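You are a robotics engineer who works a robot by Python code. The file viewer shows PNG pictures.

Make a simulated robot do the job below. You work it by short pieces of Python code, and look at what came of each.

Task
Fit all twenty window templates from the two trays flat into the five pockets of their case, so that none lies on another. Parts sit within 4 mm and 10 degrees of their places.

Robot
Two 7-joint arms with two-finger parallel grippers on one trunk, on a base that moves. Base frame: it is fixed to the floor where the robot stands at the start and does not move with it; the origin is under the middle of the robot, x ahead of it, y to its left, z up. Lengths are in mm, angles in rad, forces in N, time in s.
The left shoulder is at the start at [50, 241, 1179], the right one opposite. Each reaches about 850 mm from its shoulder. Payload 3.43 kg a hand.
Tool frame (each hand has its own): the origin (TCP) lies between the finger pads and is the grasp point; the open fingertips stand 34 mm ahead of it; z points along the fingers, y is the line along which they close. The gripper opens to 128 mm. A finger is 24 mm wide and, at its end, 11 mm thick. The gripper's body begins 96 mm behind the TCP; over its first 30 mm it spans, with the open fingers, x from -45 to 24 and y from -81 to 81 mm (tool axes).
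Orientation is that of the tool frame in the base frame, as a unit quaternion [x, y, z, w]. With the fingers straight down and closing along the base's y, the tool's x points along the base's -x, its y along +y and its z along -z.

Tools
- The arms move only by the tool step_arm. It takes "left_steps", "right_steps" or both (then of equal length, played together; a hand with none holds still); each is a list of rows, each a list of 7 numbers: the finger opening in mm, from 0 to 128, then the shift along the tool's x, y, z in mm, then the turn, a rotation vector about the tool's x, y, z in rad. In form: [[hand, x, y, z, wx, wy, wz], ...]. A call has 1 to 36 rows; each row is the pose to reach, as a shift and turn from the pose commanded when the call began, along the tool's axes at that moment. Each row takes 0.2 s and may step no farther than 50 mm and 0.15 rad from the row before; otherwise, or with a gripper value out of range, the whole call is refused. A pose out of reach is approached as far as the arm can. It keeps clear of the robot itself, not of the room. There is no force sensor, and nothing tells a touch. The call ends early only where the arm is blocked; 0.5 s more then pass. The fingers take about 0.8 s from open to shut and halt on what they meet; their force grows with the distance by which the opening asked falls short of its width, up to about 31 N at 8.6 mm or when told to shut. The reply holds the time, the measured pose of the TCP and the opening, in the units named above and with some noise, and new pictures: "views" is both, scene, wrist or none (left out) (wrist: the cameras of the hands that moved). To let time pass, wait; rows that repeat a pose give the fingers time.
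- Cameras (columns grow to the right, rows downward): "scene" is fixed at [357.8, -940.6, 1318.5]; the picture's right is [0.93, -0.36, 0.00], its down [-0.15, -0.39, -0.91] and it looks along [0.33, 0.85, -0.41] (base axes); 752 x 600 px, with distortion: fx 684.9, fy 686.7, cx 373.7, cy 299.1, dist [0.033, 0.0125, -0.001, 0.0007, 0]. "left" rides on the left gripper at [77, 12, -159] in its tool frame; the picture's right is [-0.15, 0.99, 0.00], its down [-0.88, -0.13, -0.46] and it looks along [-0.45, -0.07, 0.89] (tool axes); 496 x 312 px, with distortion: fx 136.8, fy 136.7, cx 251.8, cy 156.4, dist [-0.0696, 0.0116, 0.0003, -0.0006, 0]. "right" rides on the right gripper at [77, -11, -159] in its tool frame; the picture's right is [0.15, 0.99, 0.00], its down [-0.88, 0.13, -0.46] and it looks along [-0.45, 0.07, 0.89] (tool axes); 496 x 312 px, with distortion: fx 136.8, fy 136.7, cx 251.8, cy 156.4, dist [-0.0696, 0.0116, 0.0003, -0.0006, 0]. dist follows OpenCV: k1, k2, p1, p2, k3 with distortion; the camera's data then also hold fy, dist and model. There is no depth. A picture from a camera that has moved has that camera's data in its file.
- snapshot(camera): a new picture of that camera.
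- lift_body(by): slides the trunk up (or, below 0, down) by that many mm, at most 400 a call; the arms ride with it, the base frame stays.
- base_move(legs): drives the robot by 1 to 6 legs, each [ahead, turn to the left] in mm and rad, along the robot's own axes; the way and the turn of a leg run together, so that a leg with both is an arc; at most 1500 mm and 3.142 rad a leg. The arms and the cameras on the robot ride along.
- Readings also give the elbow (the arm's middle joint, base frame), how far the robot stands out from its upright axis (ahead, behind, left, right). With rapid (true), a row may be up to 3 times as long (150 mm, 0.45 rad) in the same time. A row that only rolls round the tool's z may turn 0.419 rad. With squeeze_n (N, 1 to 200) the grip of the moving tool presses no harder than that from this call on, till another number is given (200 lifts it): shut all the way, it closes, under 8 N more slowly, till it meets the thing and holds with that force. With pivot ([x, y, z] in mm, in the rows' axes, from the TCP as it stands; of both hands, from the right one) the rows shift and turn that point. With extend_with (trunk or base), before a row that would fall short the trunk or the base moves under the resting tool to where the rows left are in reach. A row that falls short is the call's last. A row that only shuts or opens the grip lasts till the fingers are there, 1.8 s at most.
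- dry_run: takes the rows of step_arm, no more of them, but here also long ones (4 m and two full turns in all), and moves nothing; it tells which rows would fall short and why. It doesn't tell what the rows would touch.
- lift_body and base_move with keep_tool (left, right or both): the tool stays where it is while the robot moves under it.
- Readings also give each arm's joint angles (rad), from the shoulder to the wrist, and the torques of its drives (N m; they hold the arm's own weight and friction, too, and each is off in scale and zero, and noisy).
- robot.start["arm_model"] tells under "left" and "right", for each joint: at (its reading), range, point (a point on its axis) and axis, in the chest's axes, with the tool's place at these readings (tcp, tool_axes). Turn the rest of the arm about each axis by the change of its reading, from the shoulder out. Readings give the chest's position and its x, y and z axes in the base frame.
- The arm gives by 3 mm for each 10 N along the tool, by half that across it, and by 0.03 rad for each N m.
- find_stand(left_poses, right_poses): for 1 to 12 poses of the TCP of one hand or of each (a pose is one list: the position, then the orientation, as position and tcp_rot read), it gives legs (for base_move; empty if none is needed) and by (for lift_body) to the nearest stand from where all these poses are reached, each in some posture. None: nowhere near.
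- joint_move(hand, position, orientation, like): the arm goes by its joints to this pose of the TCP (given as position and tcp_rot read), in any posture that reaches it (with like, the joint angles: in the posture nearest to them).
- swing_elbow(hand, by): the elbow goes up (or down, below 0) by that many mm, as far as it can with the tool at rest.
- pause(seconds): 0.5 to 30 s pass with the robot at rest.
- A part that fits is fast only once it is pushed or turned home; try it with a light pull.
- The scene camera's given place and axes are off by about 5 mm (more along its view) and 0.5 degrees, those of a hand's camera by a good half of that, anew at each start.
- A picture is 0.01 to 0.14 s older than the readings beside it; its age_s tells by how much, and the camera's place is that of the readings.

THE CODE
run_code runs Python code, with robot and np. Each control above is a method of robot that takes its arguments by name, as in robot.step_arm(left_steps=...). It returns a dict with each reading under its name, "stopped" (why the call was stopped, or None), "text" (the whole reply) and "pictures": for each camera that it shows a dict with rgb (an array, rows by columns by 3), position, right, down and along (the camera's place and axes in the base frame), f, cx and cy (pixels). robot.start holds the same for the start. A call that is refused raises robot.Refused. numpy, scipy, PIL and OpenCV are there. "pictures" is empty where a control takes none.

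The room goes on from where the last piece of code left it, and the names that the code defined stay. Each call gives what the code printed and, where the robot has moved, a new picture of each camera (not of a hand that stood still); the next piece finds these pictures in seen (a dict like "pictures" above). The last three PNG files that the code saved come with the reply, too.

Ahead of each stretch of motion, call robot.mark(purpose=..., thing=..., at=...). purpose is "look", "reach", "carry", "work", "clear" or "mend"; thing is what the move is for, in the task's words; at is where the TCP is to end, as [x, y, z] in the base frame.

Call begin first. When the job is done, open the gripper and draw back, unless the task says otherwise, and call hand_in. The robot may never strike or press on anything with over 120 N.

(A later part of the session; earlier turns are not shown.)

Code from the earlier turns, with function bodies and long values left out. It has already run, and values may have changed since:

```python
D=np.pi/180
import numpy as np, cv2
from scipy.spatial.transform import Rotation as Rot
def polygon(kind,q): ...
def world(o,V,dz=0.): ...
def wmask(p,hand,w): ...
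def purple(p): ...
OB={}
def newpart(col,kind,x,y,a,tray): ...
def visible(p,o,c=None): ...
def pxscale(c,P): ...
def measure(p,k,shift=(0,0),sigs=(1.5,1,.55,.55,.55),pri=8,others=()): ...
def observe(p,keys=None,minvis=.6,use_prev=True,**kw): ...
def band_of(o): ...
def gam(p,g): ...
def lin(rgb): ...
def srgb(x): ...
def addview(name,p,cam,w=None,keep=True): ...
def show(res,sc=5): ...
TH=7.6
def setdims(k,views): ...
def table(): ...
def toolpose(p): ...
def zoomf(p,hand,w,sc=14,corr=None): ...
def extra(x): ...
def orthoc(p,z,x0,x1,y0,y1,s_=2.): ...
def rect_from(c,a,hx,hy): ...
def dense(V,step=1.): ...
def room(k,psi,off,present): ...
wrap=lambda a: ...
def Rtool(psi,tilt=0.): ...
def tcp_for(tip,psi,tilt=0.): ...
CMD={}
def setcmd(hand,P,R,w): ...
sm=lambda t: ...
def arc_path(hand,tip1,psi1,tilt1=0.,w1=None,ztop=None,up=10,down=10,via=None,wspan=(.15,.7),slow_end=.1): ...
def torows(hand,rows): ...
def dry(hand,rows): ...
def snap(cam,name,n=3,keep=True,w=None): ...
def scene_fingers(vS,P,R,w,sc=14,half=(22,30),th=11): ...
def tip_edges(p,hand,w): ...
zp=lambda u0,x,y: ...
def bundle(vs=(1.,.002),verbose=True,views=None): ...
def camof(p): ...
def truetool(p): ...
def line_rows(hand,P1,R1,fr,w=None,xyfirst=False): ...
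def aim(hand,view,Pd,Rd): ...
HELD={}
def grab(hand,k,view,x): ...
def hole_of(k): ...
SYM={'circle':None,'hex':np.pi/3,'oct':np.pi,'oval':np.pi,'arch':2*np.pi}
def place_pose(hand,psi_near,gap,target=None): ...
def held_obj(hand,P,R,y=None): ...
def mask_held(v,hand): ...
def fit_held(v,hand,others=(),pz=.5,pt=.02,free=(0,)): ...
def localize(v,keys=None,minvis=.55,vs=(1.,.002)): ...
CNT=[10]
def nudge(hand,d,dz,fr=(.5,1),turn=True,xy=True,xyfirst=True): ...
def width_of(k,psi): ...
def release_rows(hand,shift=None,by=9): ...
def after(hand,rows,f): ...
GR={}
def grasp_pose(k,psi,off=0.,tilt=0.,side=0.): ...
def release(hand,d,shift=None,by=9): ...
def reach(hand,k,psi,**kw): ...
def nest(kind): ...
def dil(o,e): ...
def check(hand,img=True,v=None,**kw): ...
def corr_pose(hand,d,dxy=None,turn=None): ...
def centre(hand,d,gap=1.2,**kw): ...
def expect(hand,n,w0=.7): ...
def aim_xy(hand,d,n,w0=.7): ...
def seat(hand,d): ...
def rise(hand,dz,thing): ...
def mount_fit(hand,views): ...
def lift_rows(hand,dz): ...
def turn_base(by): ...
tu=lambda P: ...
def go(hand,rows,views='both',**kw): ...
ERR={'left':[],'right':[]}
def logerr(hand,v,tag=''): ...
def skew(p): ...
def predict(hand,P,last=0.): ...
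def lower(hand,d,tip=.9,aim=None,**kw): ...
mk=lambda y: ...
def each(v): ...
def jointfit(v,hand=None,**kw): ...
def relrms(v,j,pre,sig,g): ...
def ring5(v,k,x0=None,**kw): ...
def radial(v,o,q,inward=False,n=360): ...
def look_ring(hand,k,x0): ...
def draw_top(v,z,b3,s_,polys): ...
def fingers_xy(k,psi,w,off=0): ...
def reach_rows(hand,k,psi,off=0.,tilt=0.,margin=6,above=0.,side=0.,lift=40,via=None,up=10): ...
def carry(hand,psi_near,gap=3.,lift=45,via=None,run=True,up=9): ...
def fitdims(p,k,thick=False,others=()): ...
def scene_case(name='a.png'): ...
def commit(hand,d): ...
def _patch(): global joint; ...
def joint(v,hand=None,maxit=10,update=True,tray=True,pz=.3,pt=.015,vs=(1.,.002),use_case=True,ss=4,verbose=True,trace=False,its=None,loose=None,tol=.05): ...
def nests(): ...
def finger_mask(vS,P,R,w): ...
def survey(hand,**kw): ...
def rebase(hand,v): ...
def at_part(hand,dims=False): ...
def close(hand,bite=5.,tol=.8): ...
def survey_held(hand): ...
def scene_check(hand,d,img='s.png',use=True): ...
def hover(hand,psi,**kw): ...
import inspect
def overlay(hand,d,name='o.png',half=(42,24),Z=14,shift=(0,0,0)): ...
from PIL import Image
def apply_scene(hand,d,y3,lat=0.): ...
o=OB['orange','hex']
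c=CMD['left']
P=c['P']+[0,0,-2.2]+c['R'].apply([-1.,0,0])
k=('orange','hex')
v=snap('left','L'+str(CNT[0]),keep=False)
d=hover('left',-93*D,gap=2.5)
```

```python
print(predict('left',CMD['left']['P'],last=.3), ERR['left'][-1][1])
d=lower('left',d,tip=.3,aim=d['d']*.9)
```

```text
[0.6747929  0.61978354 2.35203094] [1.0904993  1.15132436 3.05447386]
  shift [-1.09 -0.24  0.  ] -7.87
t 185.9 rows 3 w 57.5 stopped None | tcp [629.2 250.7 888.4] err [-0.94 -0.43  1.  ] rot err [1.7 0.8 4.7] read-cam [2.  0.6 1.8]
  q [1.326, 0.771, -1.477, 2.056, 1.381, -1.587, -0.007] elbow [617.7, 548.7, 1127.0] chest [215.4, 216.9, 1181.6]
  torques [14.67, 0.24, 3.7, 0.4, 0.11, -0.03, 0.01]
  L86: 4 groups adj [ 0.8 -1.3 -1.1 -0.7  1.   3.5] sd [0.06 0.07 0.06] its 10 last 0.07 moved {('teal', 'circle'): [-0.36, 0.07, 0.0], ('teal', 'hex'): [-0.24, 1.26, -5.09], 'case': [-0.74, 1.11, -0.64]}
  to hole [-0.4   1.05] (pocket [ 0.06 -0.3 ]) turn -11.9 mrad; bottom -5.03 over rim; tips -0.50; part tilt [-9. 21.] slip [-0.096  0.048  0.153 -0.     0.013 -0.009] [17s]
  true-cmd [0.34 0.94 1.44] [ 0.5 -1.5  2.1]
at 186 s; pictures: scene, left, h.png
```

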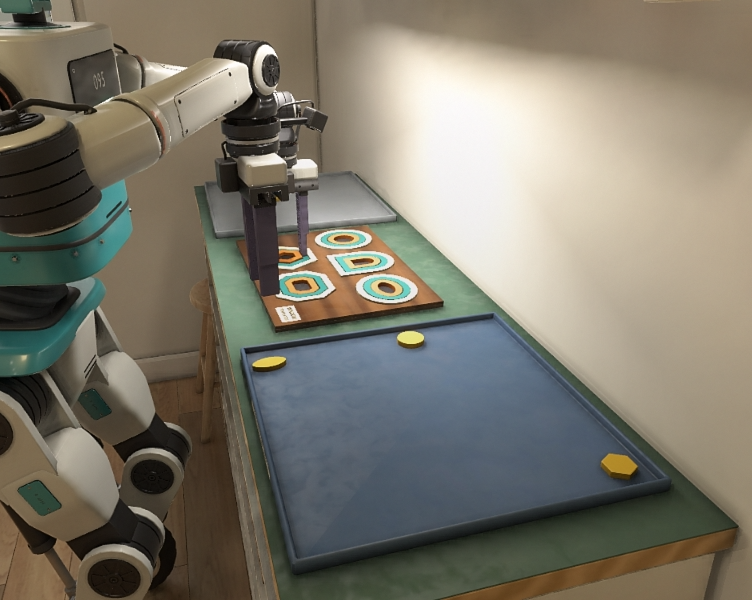

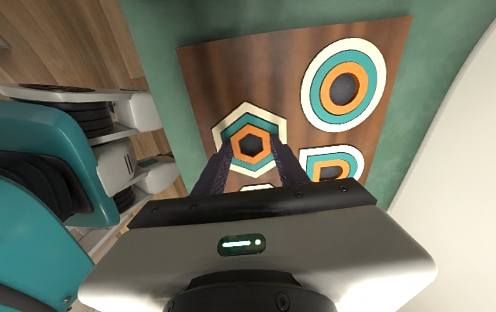

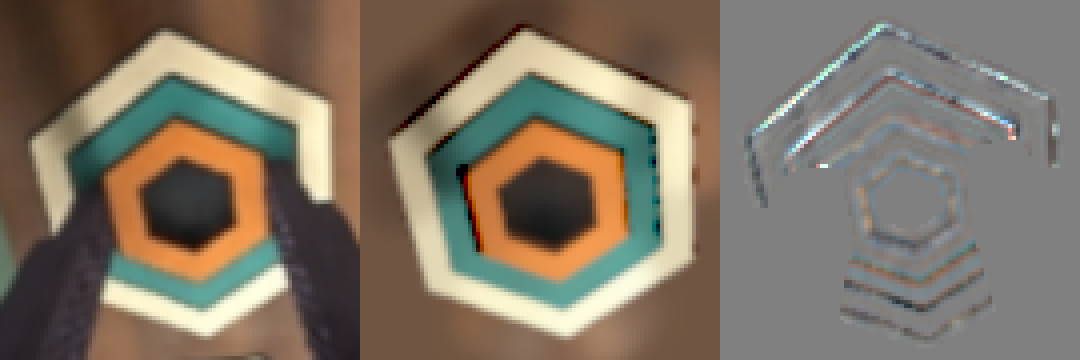

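```python
release('left',d,by=8); scene_case()
pres=[k for k,o in OB.items() if o.get('grp') in('R','L') and not o.get('held')]
a=OB['yellow','arch']['a']/D; print(a,np.round(room(('yellow','arch'),a*D,-4,pres),1))
a=OB['yellow','oct']['a']/D; print(a,np.round(room(('yellow','oct'),a*D,0,pres),1))
```

```text
t 186.6 rows 1 w 65.1 stopped None
  q [1.326, 0.771, -1.477, 2.056, 1.381, -1.587, -0.016] elbow [617.7, 548.7, 1127.0] chest [215.3, 216.9, 1181.6]
  torques [14.78, 0.4, 3.34, 1.04, 0.24, -0.08, 0.04]
21.896685025726196 [26.9 99.  99. ]
-29.363715700255156 [24.9 42.6 99. ]
at 187 s; pictures: scene, left, a.png
```

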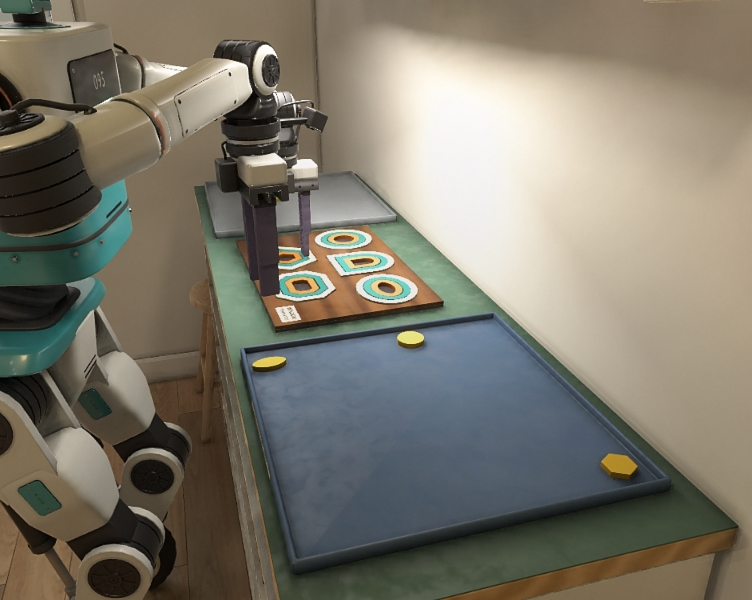

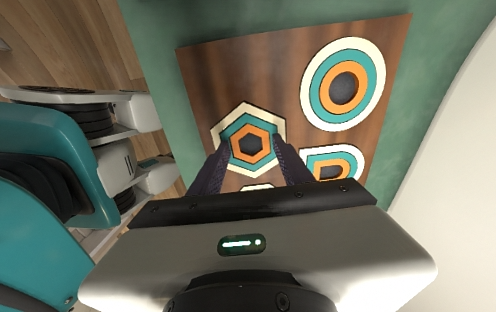

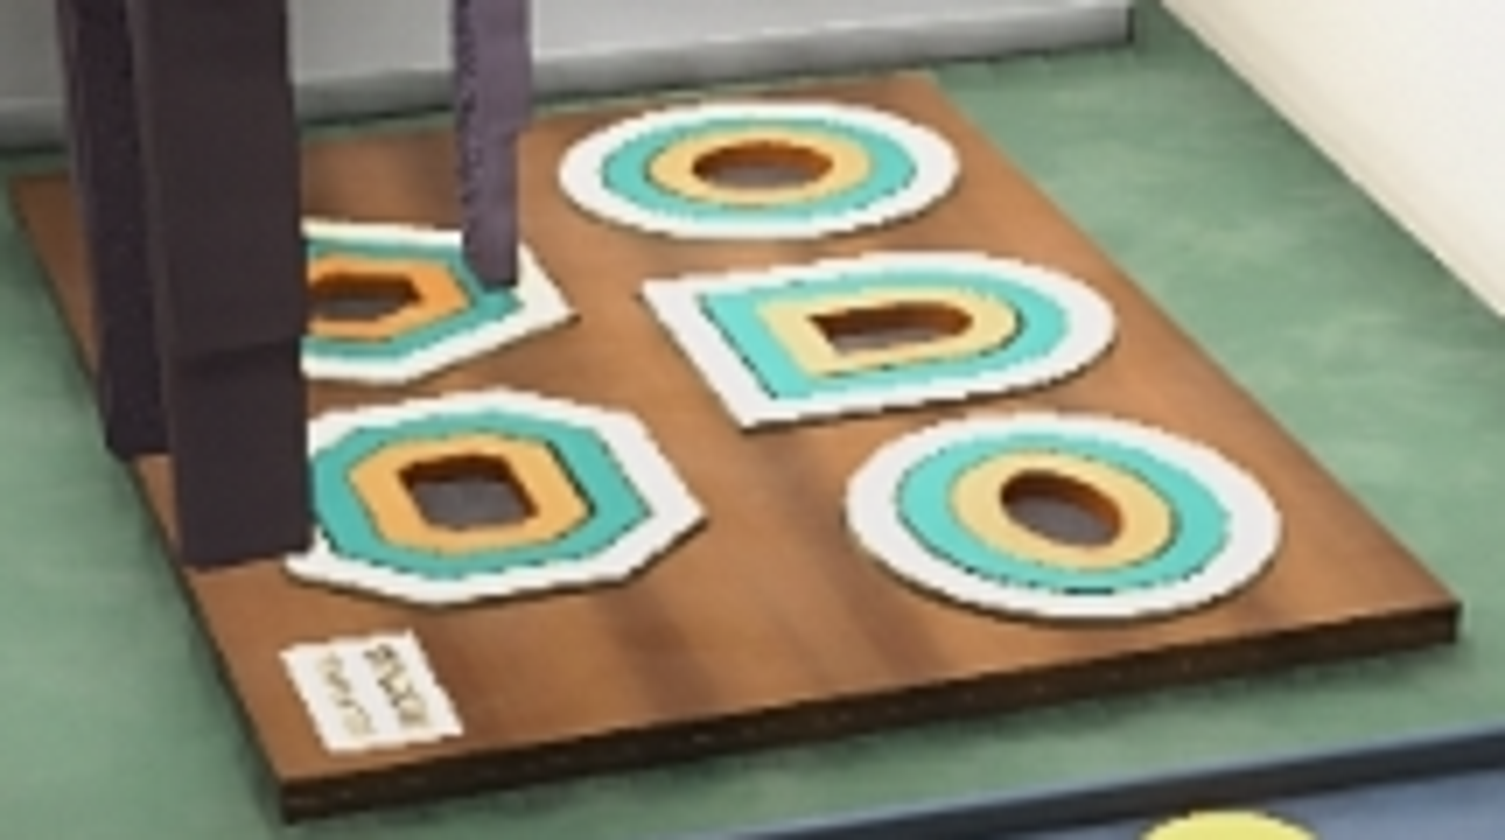

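```python
DEPTH=3.6
v=reach('left',('yellow','arch'),OB['yellow','arch']['a'],off=-4)
```

```text
t 190.9 rows 20 w 39.4 stopped None | tcp [721.2 663.2 882.9] err [ 0.8  -1.16  0.82] rot err [ 4.5  2.5 -1.1] read-cam [ 0.7 -1.3  1. ]
  q [1.169, 1.639, -1.382, 1.609, 1.587, -1.363, 0.67] elbow [432.0, 723.0, 1185.1] chest [213.8, 217.8, 1179.9]
  torques [7.34, 4.99, 4.37, -0.2, -0.05, -0.04, 0.08]
  L87: 2 groups adj [-0.3 -0.6 -0.5  0.2 -0.7  1. ] sd [0.43 0.39 0.46] its 7 last 0.04 moved {('yellow', 'oct'): [-0.18, -0.29, -9.3]}
  true-cmd [ 0.1  -1.75  0.99] [ 4.3  2.6 -2.3]
  size [19.49 13.47] 0 -> [18.55 13.51] 0.0 at [1.27 0.58]
  to grasp (tool axes) [-0.22  1.89 -0.79] rot [-4.3 -2.6  2.3]
at 191 s; pictures: scene, left, g.png
```

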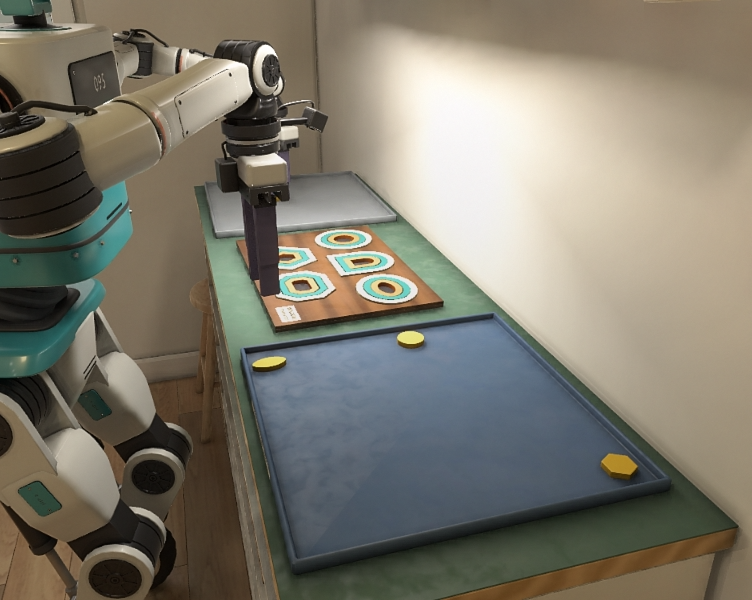

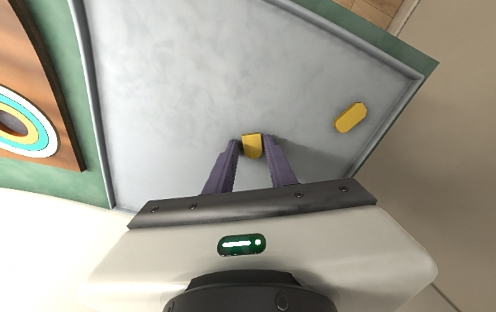

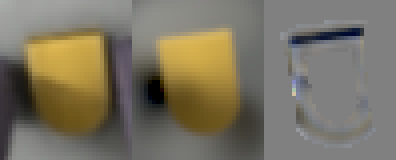

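```python
GR['left']['e'][2]=1.1
v=close('left'); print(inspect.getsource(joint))
```

```text
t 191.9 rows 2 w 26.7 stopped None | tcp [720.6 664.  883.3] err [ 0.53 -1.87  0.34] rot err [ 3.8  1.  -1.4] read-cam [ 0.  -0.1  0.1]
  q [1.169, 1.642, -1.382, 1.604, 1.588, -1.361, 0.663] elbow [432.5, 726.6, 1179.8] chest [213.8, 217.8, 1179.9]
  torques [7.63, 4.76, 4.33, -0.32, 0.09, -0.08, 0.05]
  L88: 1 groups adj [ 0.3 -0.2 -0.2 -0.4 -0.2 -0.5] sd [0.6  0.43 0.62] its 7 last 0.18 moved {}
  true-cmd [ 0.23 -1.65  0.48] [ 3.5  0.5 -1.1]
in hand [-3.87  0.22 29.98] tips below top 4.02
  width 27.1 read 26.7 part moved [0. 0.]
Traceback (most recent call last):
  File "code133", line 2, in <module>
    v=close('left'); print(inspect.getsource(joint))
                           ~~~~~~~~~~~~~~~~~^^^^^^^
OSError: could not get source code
at 192 s; pictures: scene, left
```

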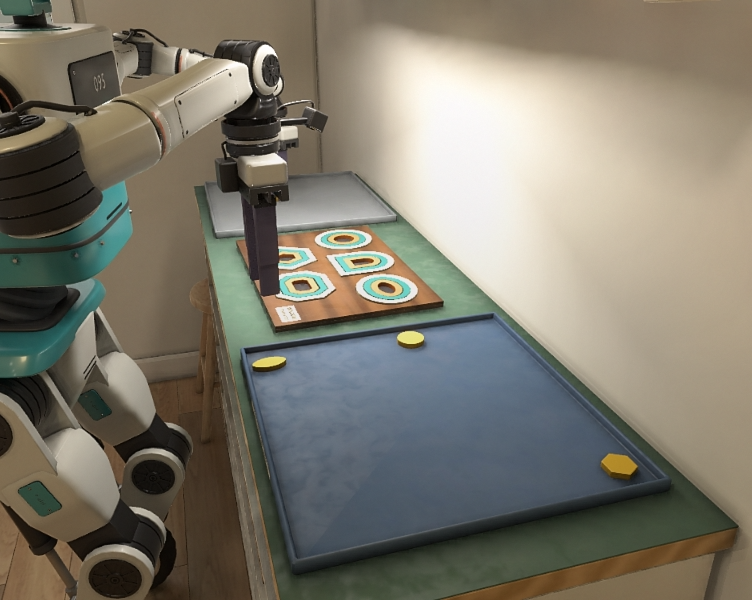

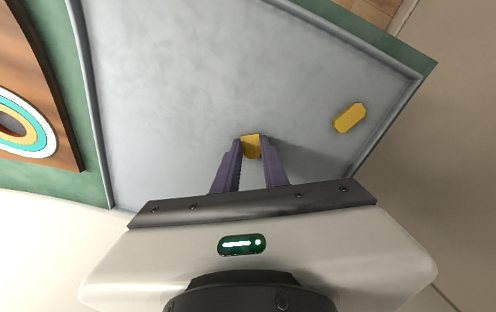

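```python
def overlay_w(hand,v,y=None,name='o.png',half=(30,26),Z=14,others=(),ob=None):
    c=camof(v); P,R=truetool(v); ob=ob or held_obj(hand,P,R,np.zeros(6) if y is None else y); w=v['w']
    u0=np.round(c.proj(ob['p'][None])[0]).astype(int); x0,y0=u0[0]-half[0],u0[1]-half[1]
    im=(255*(np.clip(v['rgb'],0,255)/255)**(1/2.2)).astype(np.uint8)[y0:y0+2*half[1],x0:x0+2*half[0]]; im=cv2.resize(im,None,fx=Z,fy=Z,interpolation=cv2.INTER_CUBIC); im0=im.copy()
    def dr(X,col,closed=True): cv2.polylines(im,[np.round(((c.proj(X)-[x0,y0]+.5)*Z-.5)*16).astype(np.int32)],closed,col,1,cv2.LINE_AA,4)
    X=world(ob,polygon(ob['kind'],ob['out'])); dr(X,(0,0,255)); dr(X-[0,0,TH],(0,200,255))
    for j in others:
        o=OB[j]
        for key in ('out','inn'):
            if o.get(key) is not None: dr(world(o,polygon(o['kind'],o[key])),(255,0,255))
    Image.fromarray(np.hstack([im0,im])).save(name)
H=HELD['left']; print(H['R'].round(4)); overlay_w('left',v)
```

```text
[[-1.     -0.0036 -0.0009]
 [-0.0036  1.      0.0034]
 [ 0.0009  0.0034 -1.    ]]
at 192 s; pictures: o.png
```

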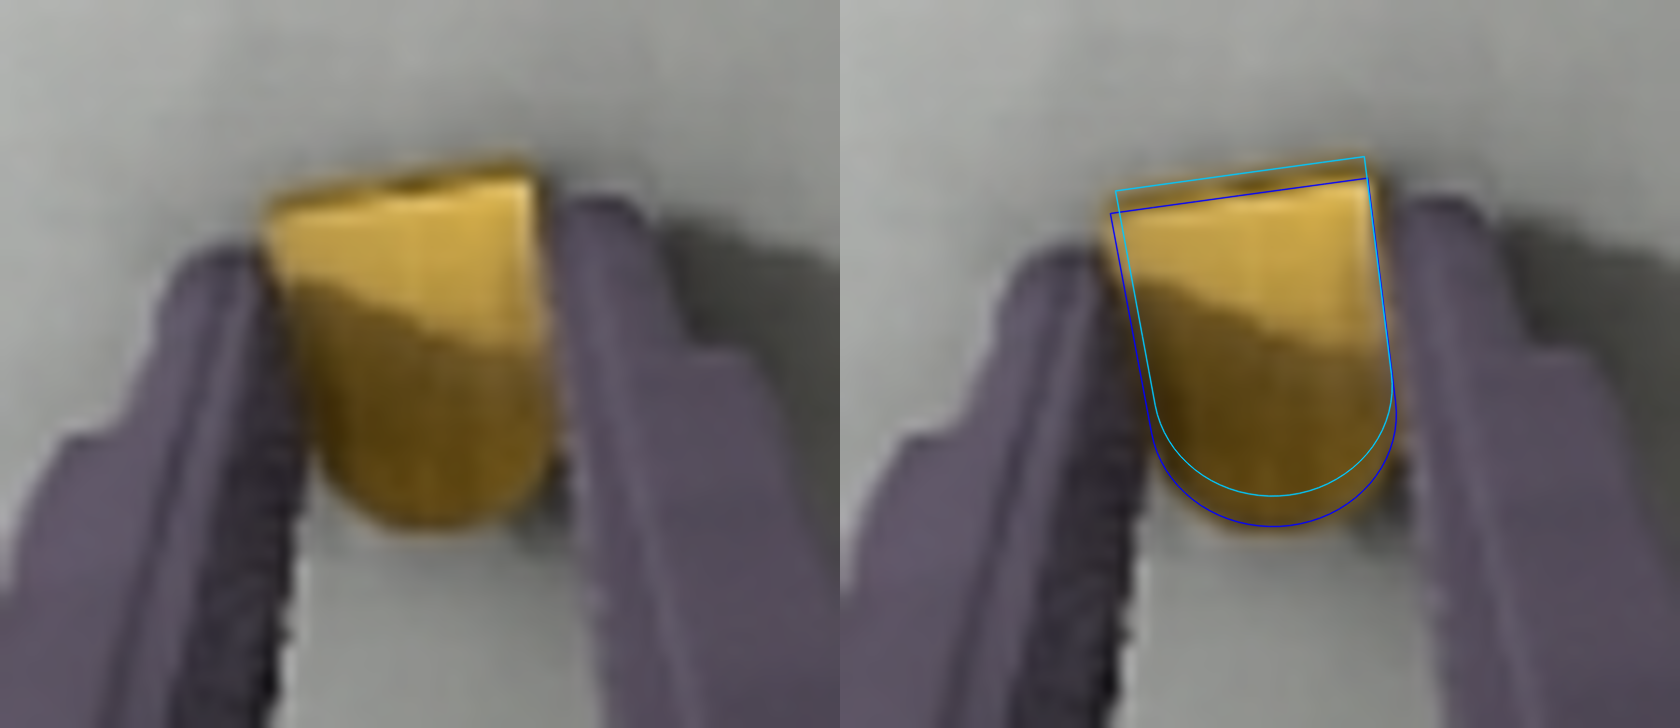

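```python
HELD['left']['p']+=[-.3,-.1,0]
d=hover('left',-3*D,gap=2.5); overlay_w('left',d['v'],ob=d['ob'],half=(42,42),Z=9,others=nest('arch')[1:])
```

```text
t 195.4 rows 16 w 26.7 stopped None | tcp [753.8 174.  895. ] err [-1.   -0.29  0.56] rot err [2.4 0.1 2.4] read-cam [ 1.8  0.1 -0.8]
  q [1.381, 0.449, -1.447, 1.396, 1.393, -1.581, 1.201] elbow [641.6, 453.0, 1129.5] chest [214.0, 216.6, 1183.6]
  torques [21.5, 0.27, 4.25, 1.11, 0.01, 0.01, 0.04]
  L89: 7 groups adj [ 0.3  0.6  0.7  1.  -0.9  1. ] sd [0.04 0.04 0.03] its 10 last 0.07 moved {('teal', 'circle'): [0.42, -0.15, 0.0], ('orange', 'oval'): [0.38, -0.3, 3.74], ('cream', 'hex'): [-0.92, -1.14, -0.2], ('teal', 'hex'): [-0.2, -1.6, 9.6], ('orange', 'hex'): [0.16, -0.31, -8.25], ('cream', 'oct'): [0.33, 0.36, 0.7], ('teal', 'oct'): [0.17, 0.39, -1.09], ('orange', 'oct'): [0.34, 0.41, -0.65], ('cream', 'arch'): [0.93, -0.31, 2.37], ('teal', 'arch'): [0.2, -0.35, 2.74], ('orange', 'arch'): [0.32, -0.11, 2.86], ('yellow', 'circle'): [-0.47, -0.35, 0.0], 'case': [-0.6, 0.31, -0.3]}
  to hole [-1.37 -0.94] (pocket [-1.11 -1.12]) turn -29.0 mrad; bottom 1.68 over rim; tips 5.24; part tilt [-2. -1.] slip [-2.339  0.849  0.016  0.031 -0.    -0.214] [31s]
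  true-cmd [-0.31 -0.31  0.17] [2.2 1.2 1.1]
  scene: nest [-0.03  0.4 ] held lateral -1.63 lower by -0.16 sd [0.16 0.35] n 1404.0
at 195 s; pictures: scene, left, h.png, s.png, o.png
```

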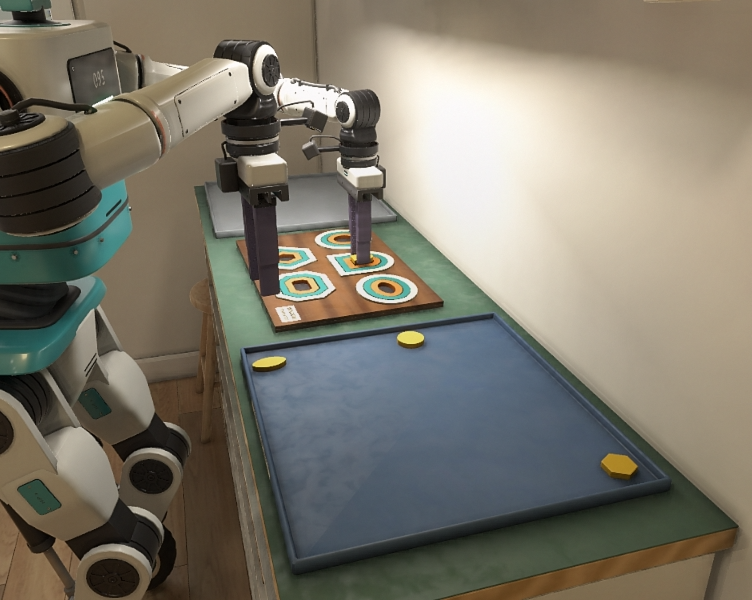

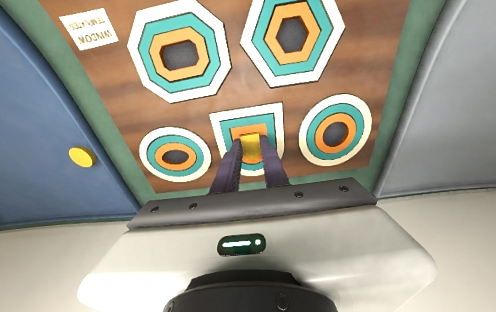

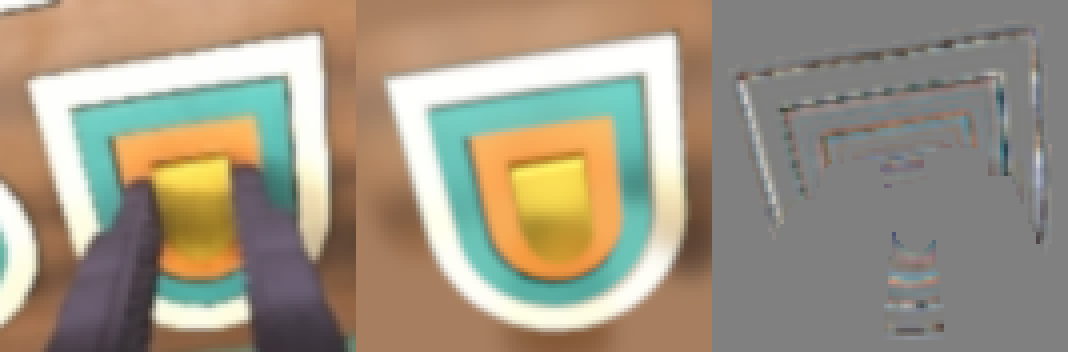

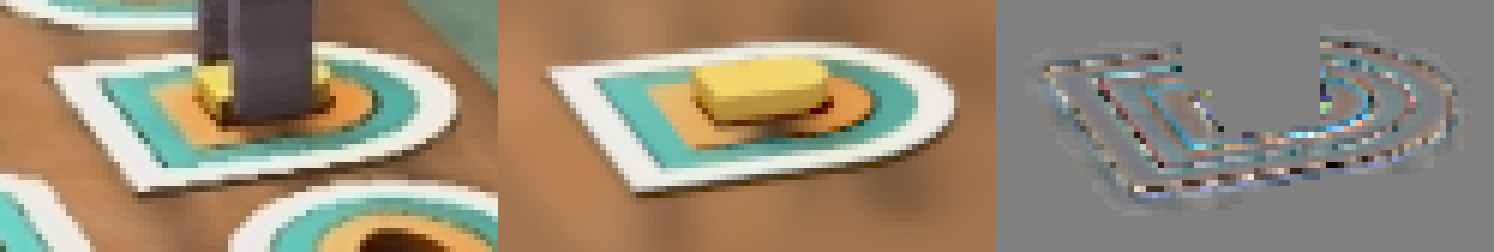

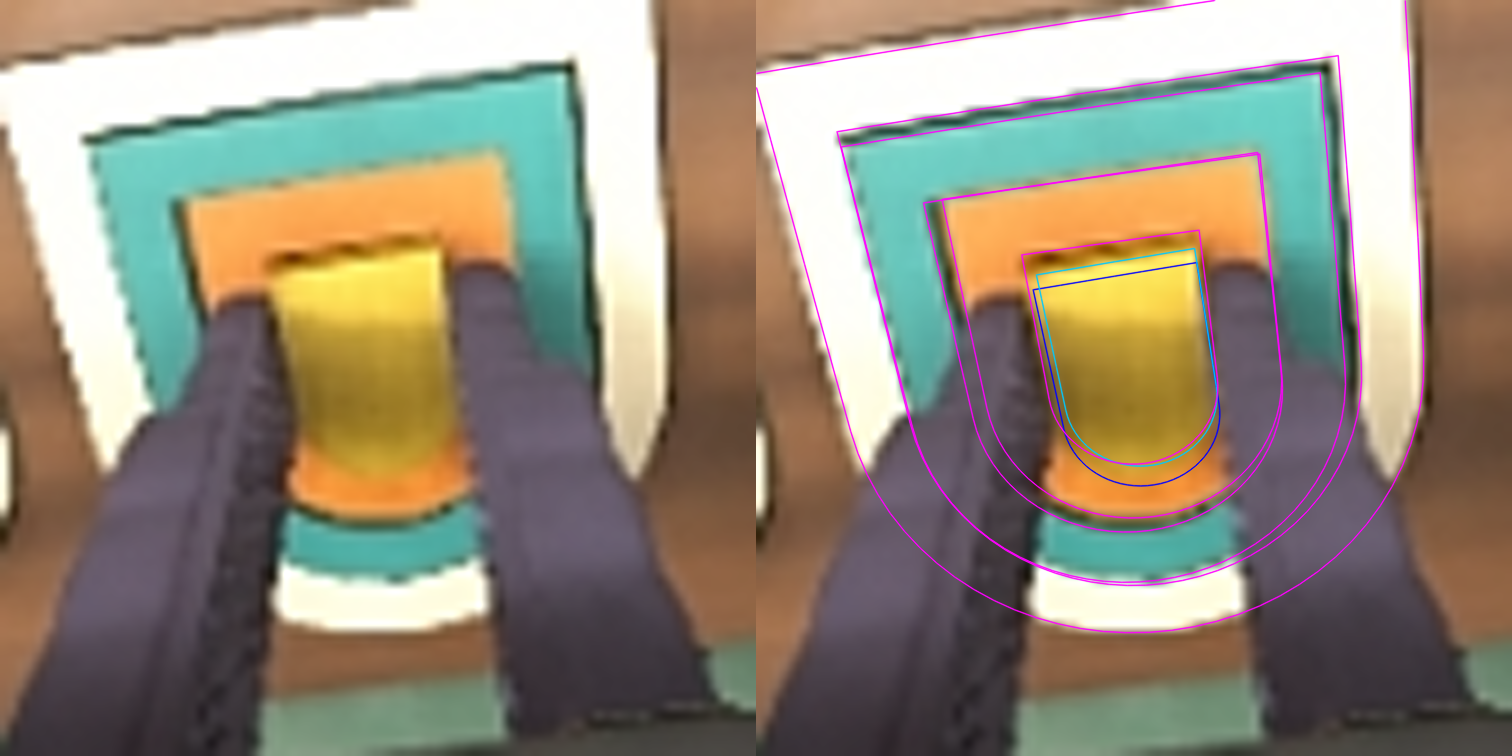

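```python
def uncommit(hand,d):
    H=HELD[hand]; y=d['J']['y']; H['p']=H['p']-y[:3]*[1,1,.7]
    H['R']=Rot.from_rotvec([0,-y[4],0]).as_matrix()@H['R']@Rot.from_euler('z',-y[3]).as_matrix()
def fixed(hand,d,img=True):
    """the same check, with the part where it was measured in the hand"""
    k=HELD[hand]['k']; v=d['v']; P,R=truetool(v); ob=held_obj(hand,P,R,np.zeros(6)); ho=OB[hole_of(k)]
    M=ob['R']@Rot.from_euler('z',ob['a']).as_matrix(); a=np.arctan2(M[1,0],M[0,0]); sy=SYM[k[1]]
    da=0 if sy is None else (ho['a']-a+sy/2)%sy-sy/2
    d=dict(d,d=ho['p'][:2]-ob['p'][:2],da=da,gap=ob['p'][2]-TH-ho['p'][2],ob=ob,a=a,dp=OB['P',k[1]]['p'][:2]-ob['p'][:2])
    print(f"  FIXED to hole {d['d'].round(2)} (pocket {d['dp'].round(2)}) turn {da*1e3:.1f}; bottom {d['gap']:.2f}; tips {d['tip']:.2f}")
    if img: overlay_w(hand,v,ob=ob,half=(34,34),Z=11,others=nest(k[1])[2:])
    return d
uncommit('left',d); print(HELD['left']); d=fixed('left',d); _=scene_check('left',d,use=False)
```

```text
{'k': ('yellow', 'arch'), 'p': array([-4.16551305,  0.12348564, 29.98045735]), 'R': array([[-0.99999304, -0.0036297 , -0.00086262],
       [-0.00363262,  0.99998759,  0.00341074],
       [ 0.00085023,  0.00341385, -0.99999381]])}
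  FIXED to hole [ 1.01 -0.22] (pocket [ 1.28 -0.4 ]) turn 1.7; bottom 1.69; tips 5.24
  scene: nest [-0.03  0.4 ] held lateral 0.25 lower by -1.01 sd [0.15 0.28] n 1404.0
at 195 s; pictures: o.png, s.png
```

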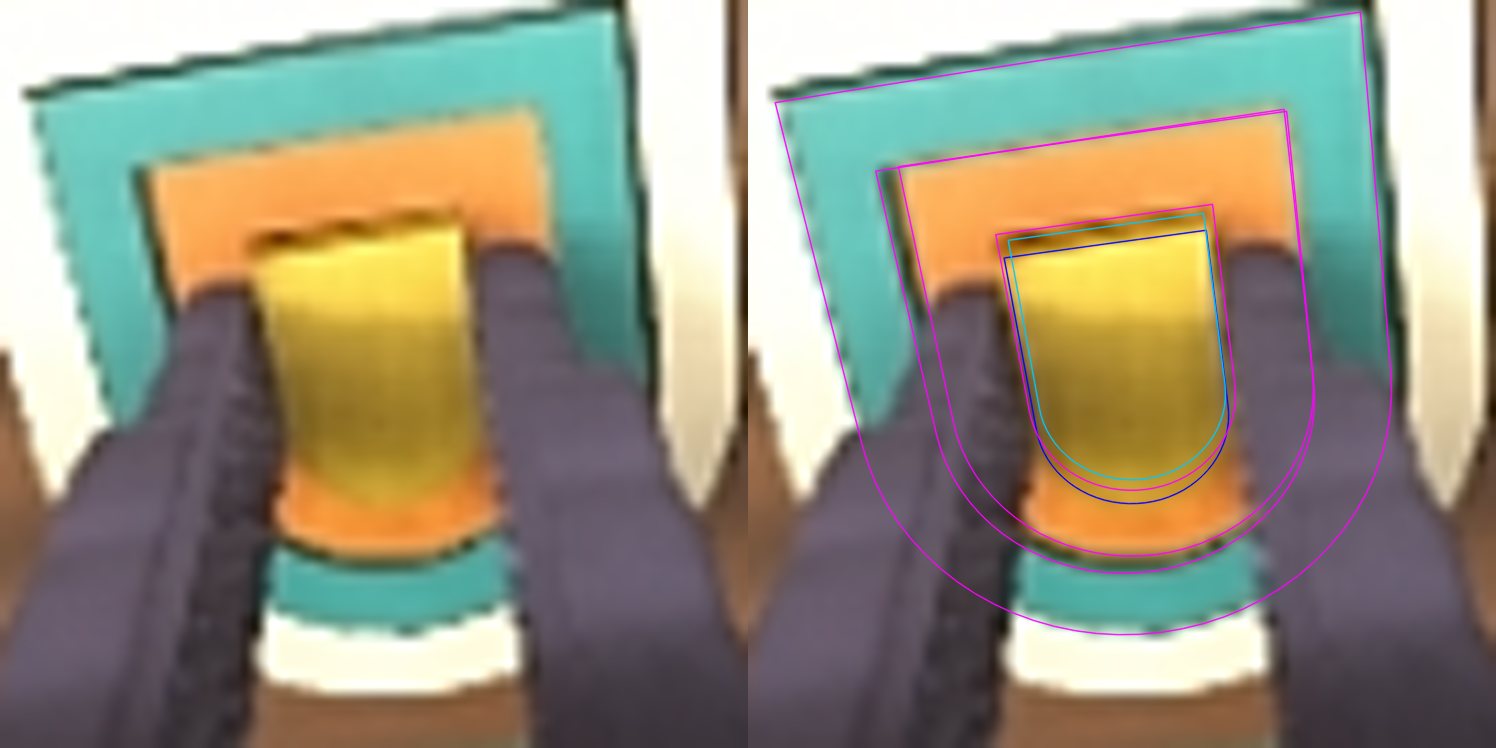

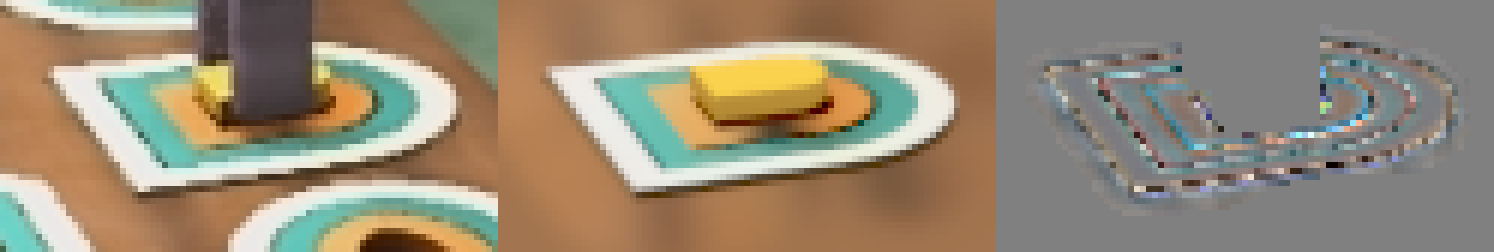

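```python
print(predict('left',CMD['left']['P'],last=.3), ERR['left'][-1][1])
d=lower('left',d,tip=.5,dxy=np.array([.7,-.2]),turn=False); d=fixed('left',d); _=scene_check('left',d,use=False)
```

```text
[-0.03044867 -0.32321029  0.50569263] [-0.30858599 -0.30653661  0.16769975]
  shift [ 0.7 -0.2  0. ] -5.07
t 196.3 rows 3 w 26.7 stopped None | tcp [754.8 173.6 889.3] err [-0.74 -0.5  -0.03] rot err [ 2.1 -1.6  1.6] read-cam [1.1 0.3 2. ]
  q [1.374, 0.445, -1.449, 1.388, 1.388, -1.574, 1.196] elbow [640.3, 449.9, 1131.8] chest [214.0, 216.5, 1183.6]
  torques [21.47, -0.06, 4.01, 1.03, -0.01, 0.0, 0.05]
  L90: 7 groups adj [ 0.1  1.1 -0.5  1.7 -0.5  0.2] sd [0.04 0.03 0.03] its 10 last 0.22 moved {('yellow', 'circle'): [-0.04, -0.49, 0.0], 'case': [-0.61, 0.14, -0.87]}
  to hole [-1.72 -0.87] (pocket [-1.63 -1.  ]) turn -48.8 mrad; bottom -2.78 over rim; tips 0.78; part tilt [-3. -1.] slip [-2.02   1.244  0.015  0.052  0.002 -0.227] [37s]
  true-cmd [-0.22 -0.63  0.78] [2.1 0.2 1.2]
  FIXED to hole [0.37 0.26] (pocket [0.46 0.13]) turn 2.8; bottom -2.77; tips 0.78
  scene: nest [-0.26  0.29] held lateral 0.43 lower by -1.05 sd [0.4  0.67] n 1343.0
at 196 s; pictures: scene, left, h.png, o.png, s.png
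```

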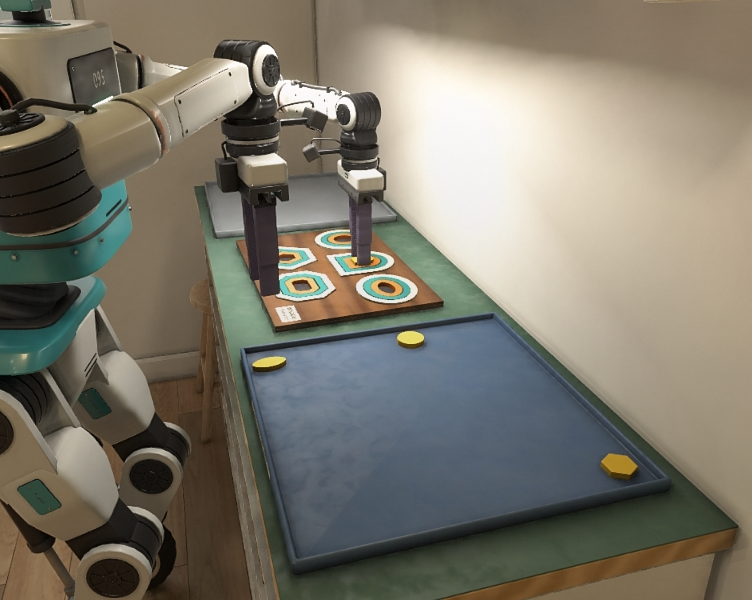

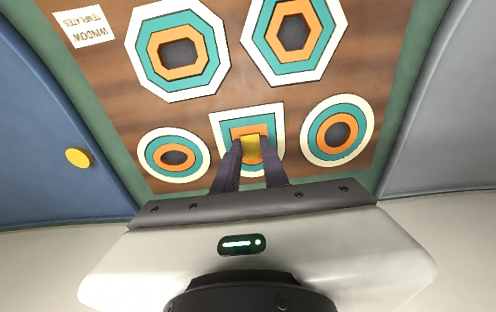

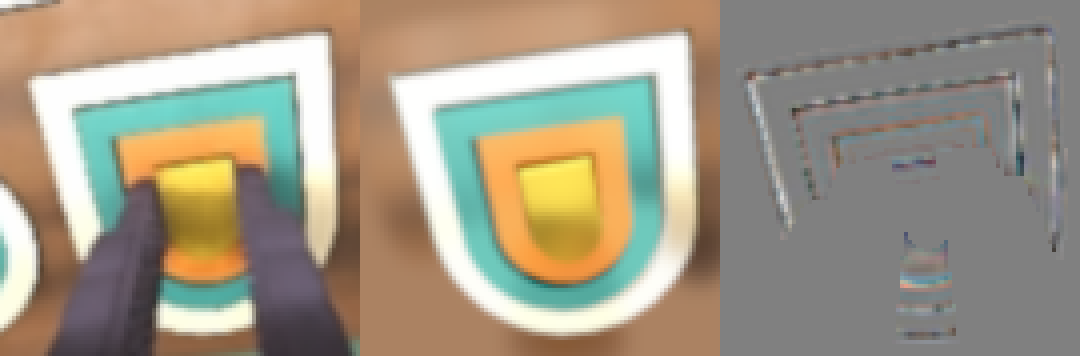

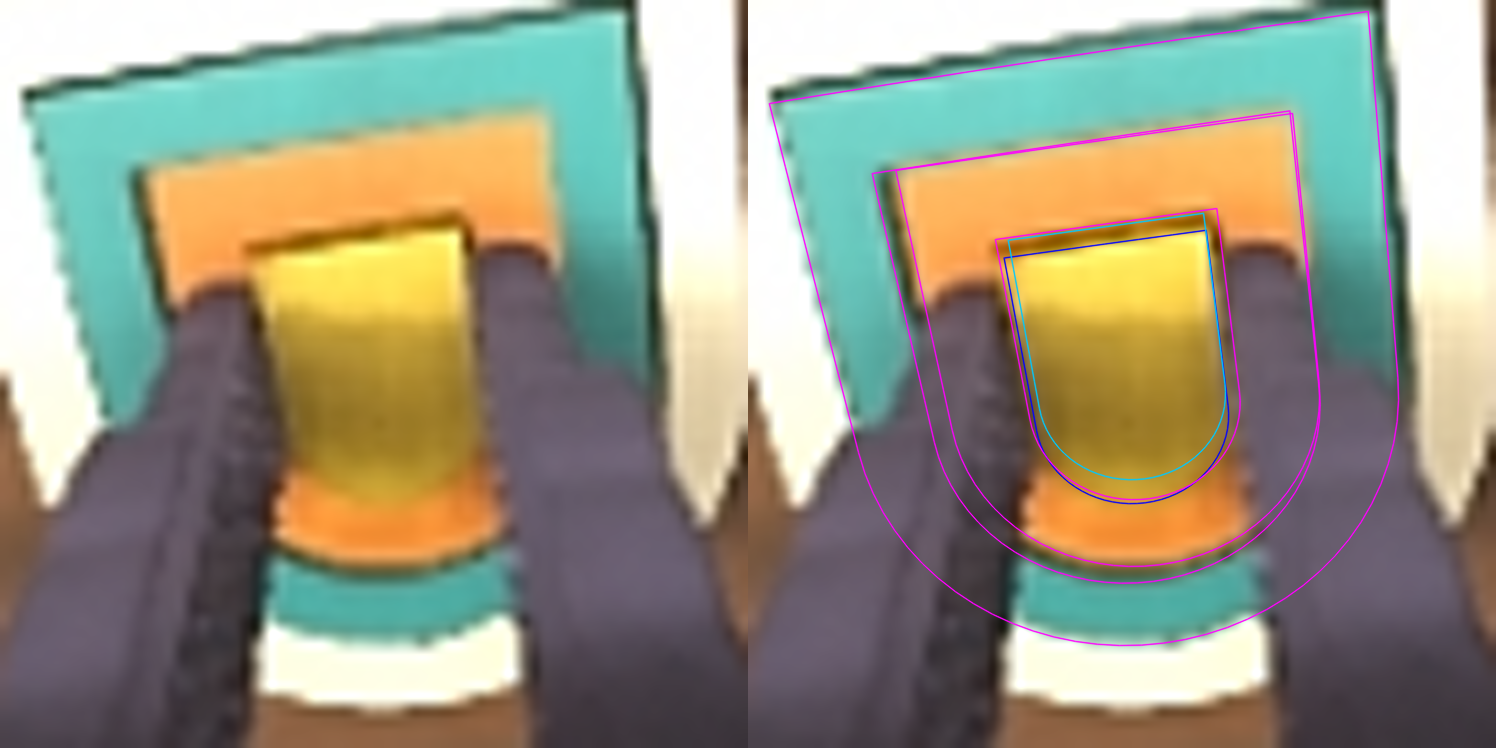

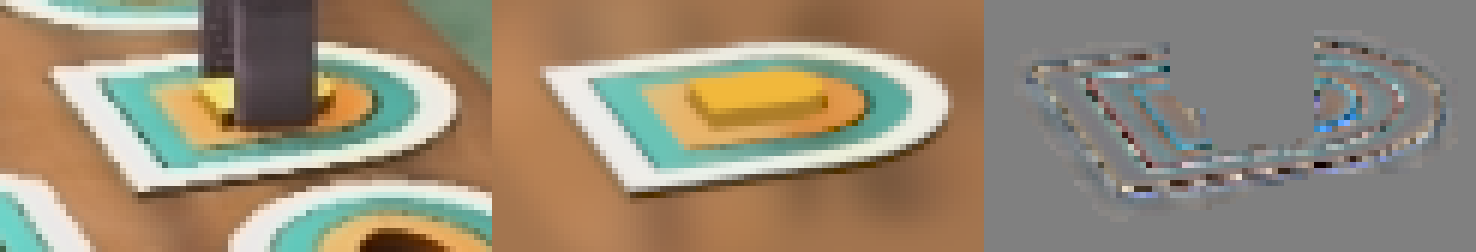

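```python
release('left',d,by=8); scene_case()
```

```text
t 197.1 rows 1 w 35.1 stopped None
  q [1.374, 0.445, -1.449, 1.388, 1.388, -1.574, 1.197] elbow [644.8, 453.4, 1128.0] chest [214.0, 216.6, 1183.6]
  torques [21.84, -0.05, 4.16, 0.81, 0.07, -0.1, 0.05]
at 197 s; pictures: scene, left, a.png
```

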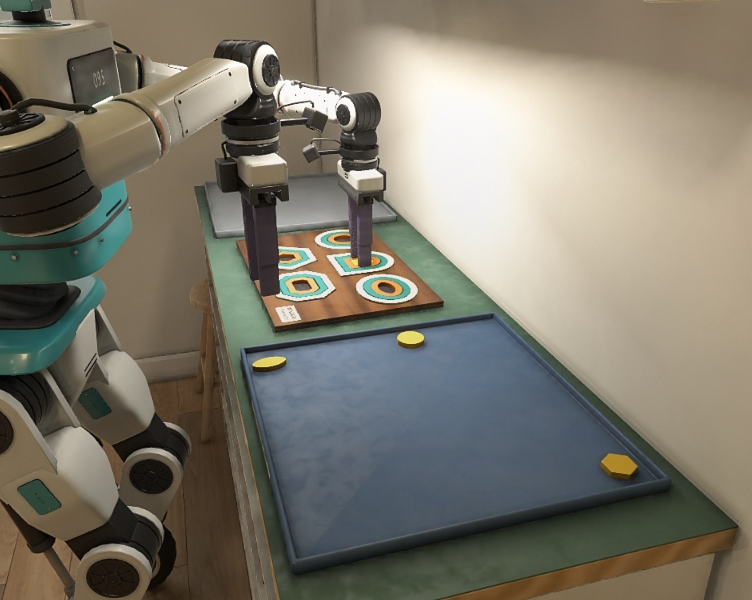

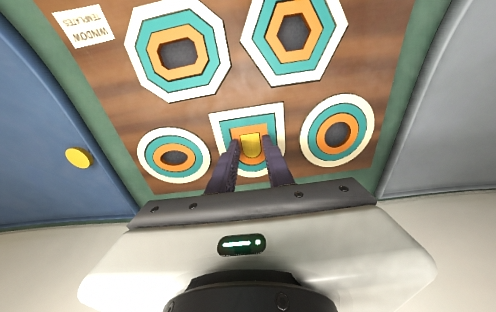

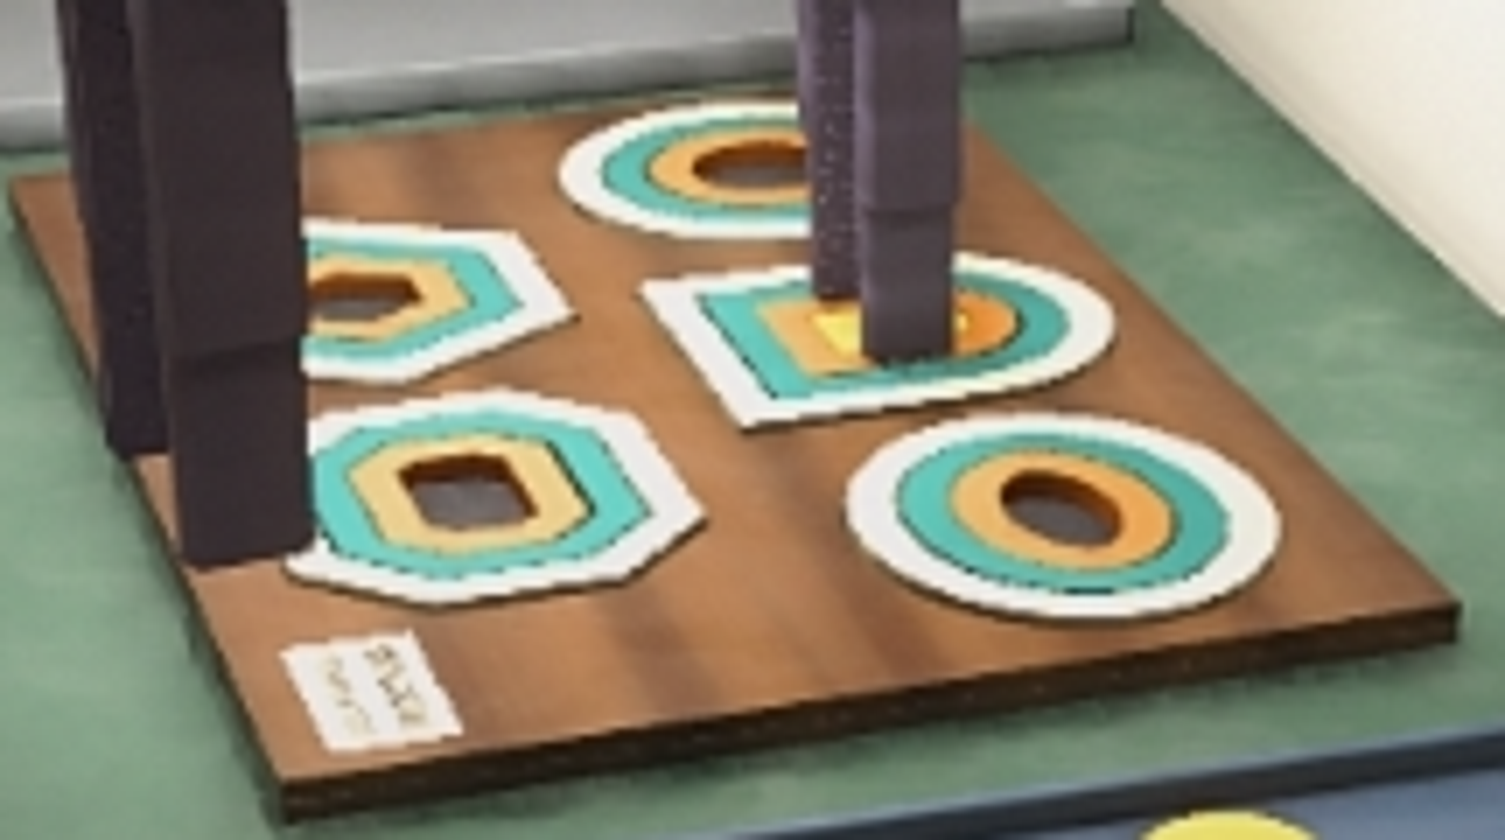

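```python
v=reach('left',('yellow','oct'),OB['yellow','oct']['a'])
def overlay_k(hand,v,k,**kw): overlay_w(hand,v,ob=OB[k],**kw)
overlay_k('left',v,('yellow','oct'))
```

```text
t 201.4 rows 19 w 36.3 stopped None | tcp [646.9 792.9 884.1] err [-0.79  0.42  2.27] rot err [ 5.3  2.3 -4.1] read-cam [ 0.2 -0.4  1.2]
  q [1.295, 1.878, -1.595, 1.463, 1.684, -1.297, -0.637] elbow [365.4, 738.2, 1201.5] chest [213.1, 217.6, 1179.8]
  torques [1.89, 4.13, 4.07, -0.65, 0.0, 0.0, 0.09]
  L91: 3 groups adj [ 0.5  0.5 -0.1 -1.9  1.7  0. ] sd [0.29 0.21 0.27] its 7 last 0.12 moved {}
  true-cmd [0.27 0.6  2.69] [ 5.4 -0.1 -3.3]
  size [22.25 12.45  5.36] 0 -> [22.64 12.36  5.83] 0.0 at [0.13 0.6 ]
  to grasp (tool axes) [ 0.47 -1.01  0.66] rot [-5.4  0.1  3.3]
at 201 s; pictures: scene, left, g.png, o.png
```

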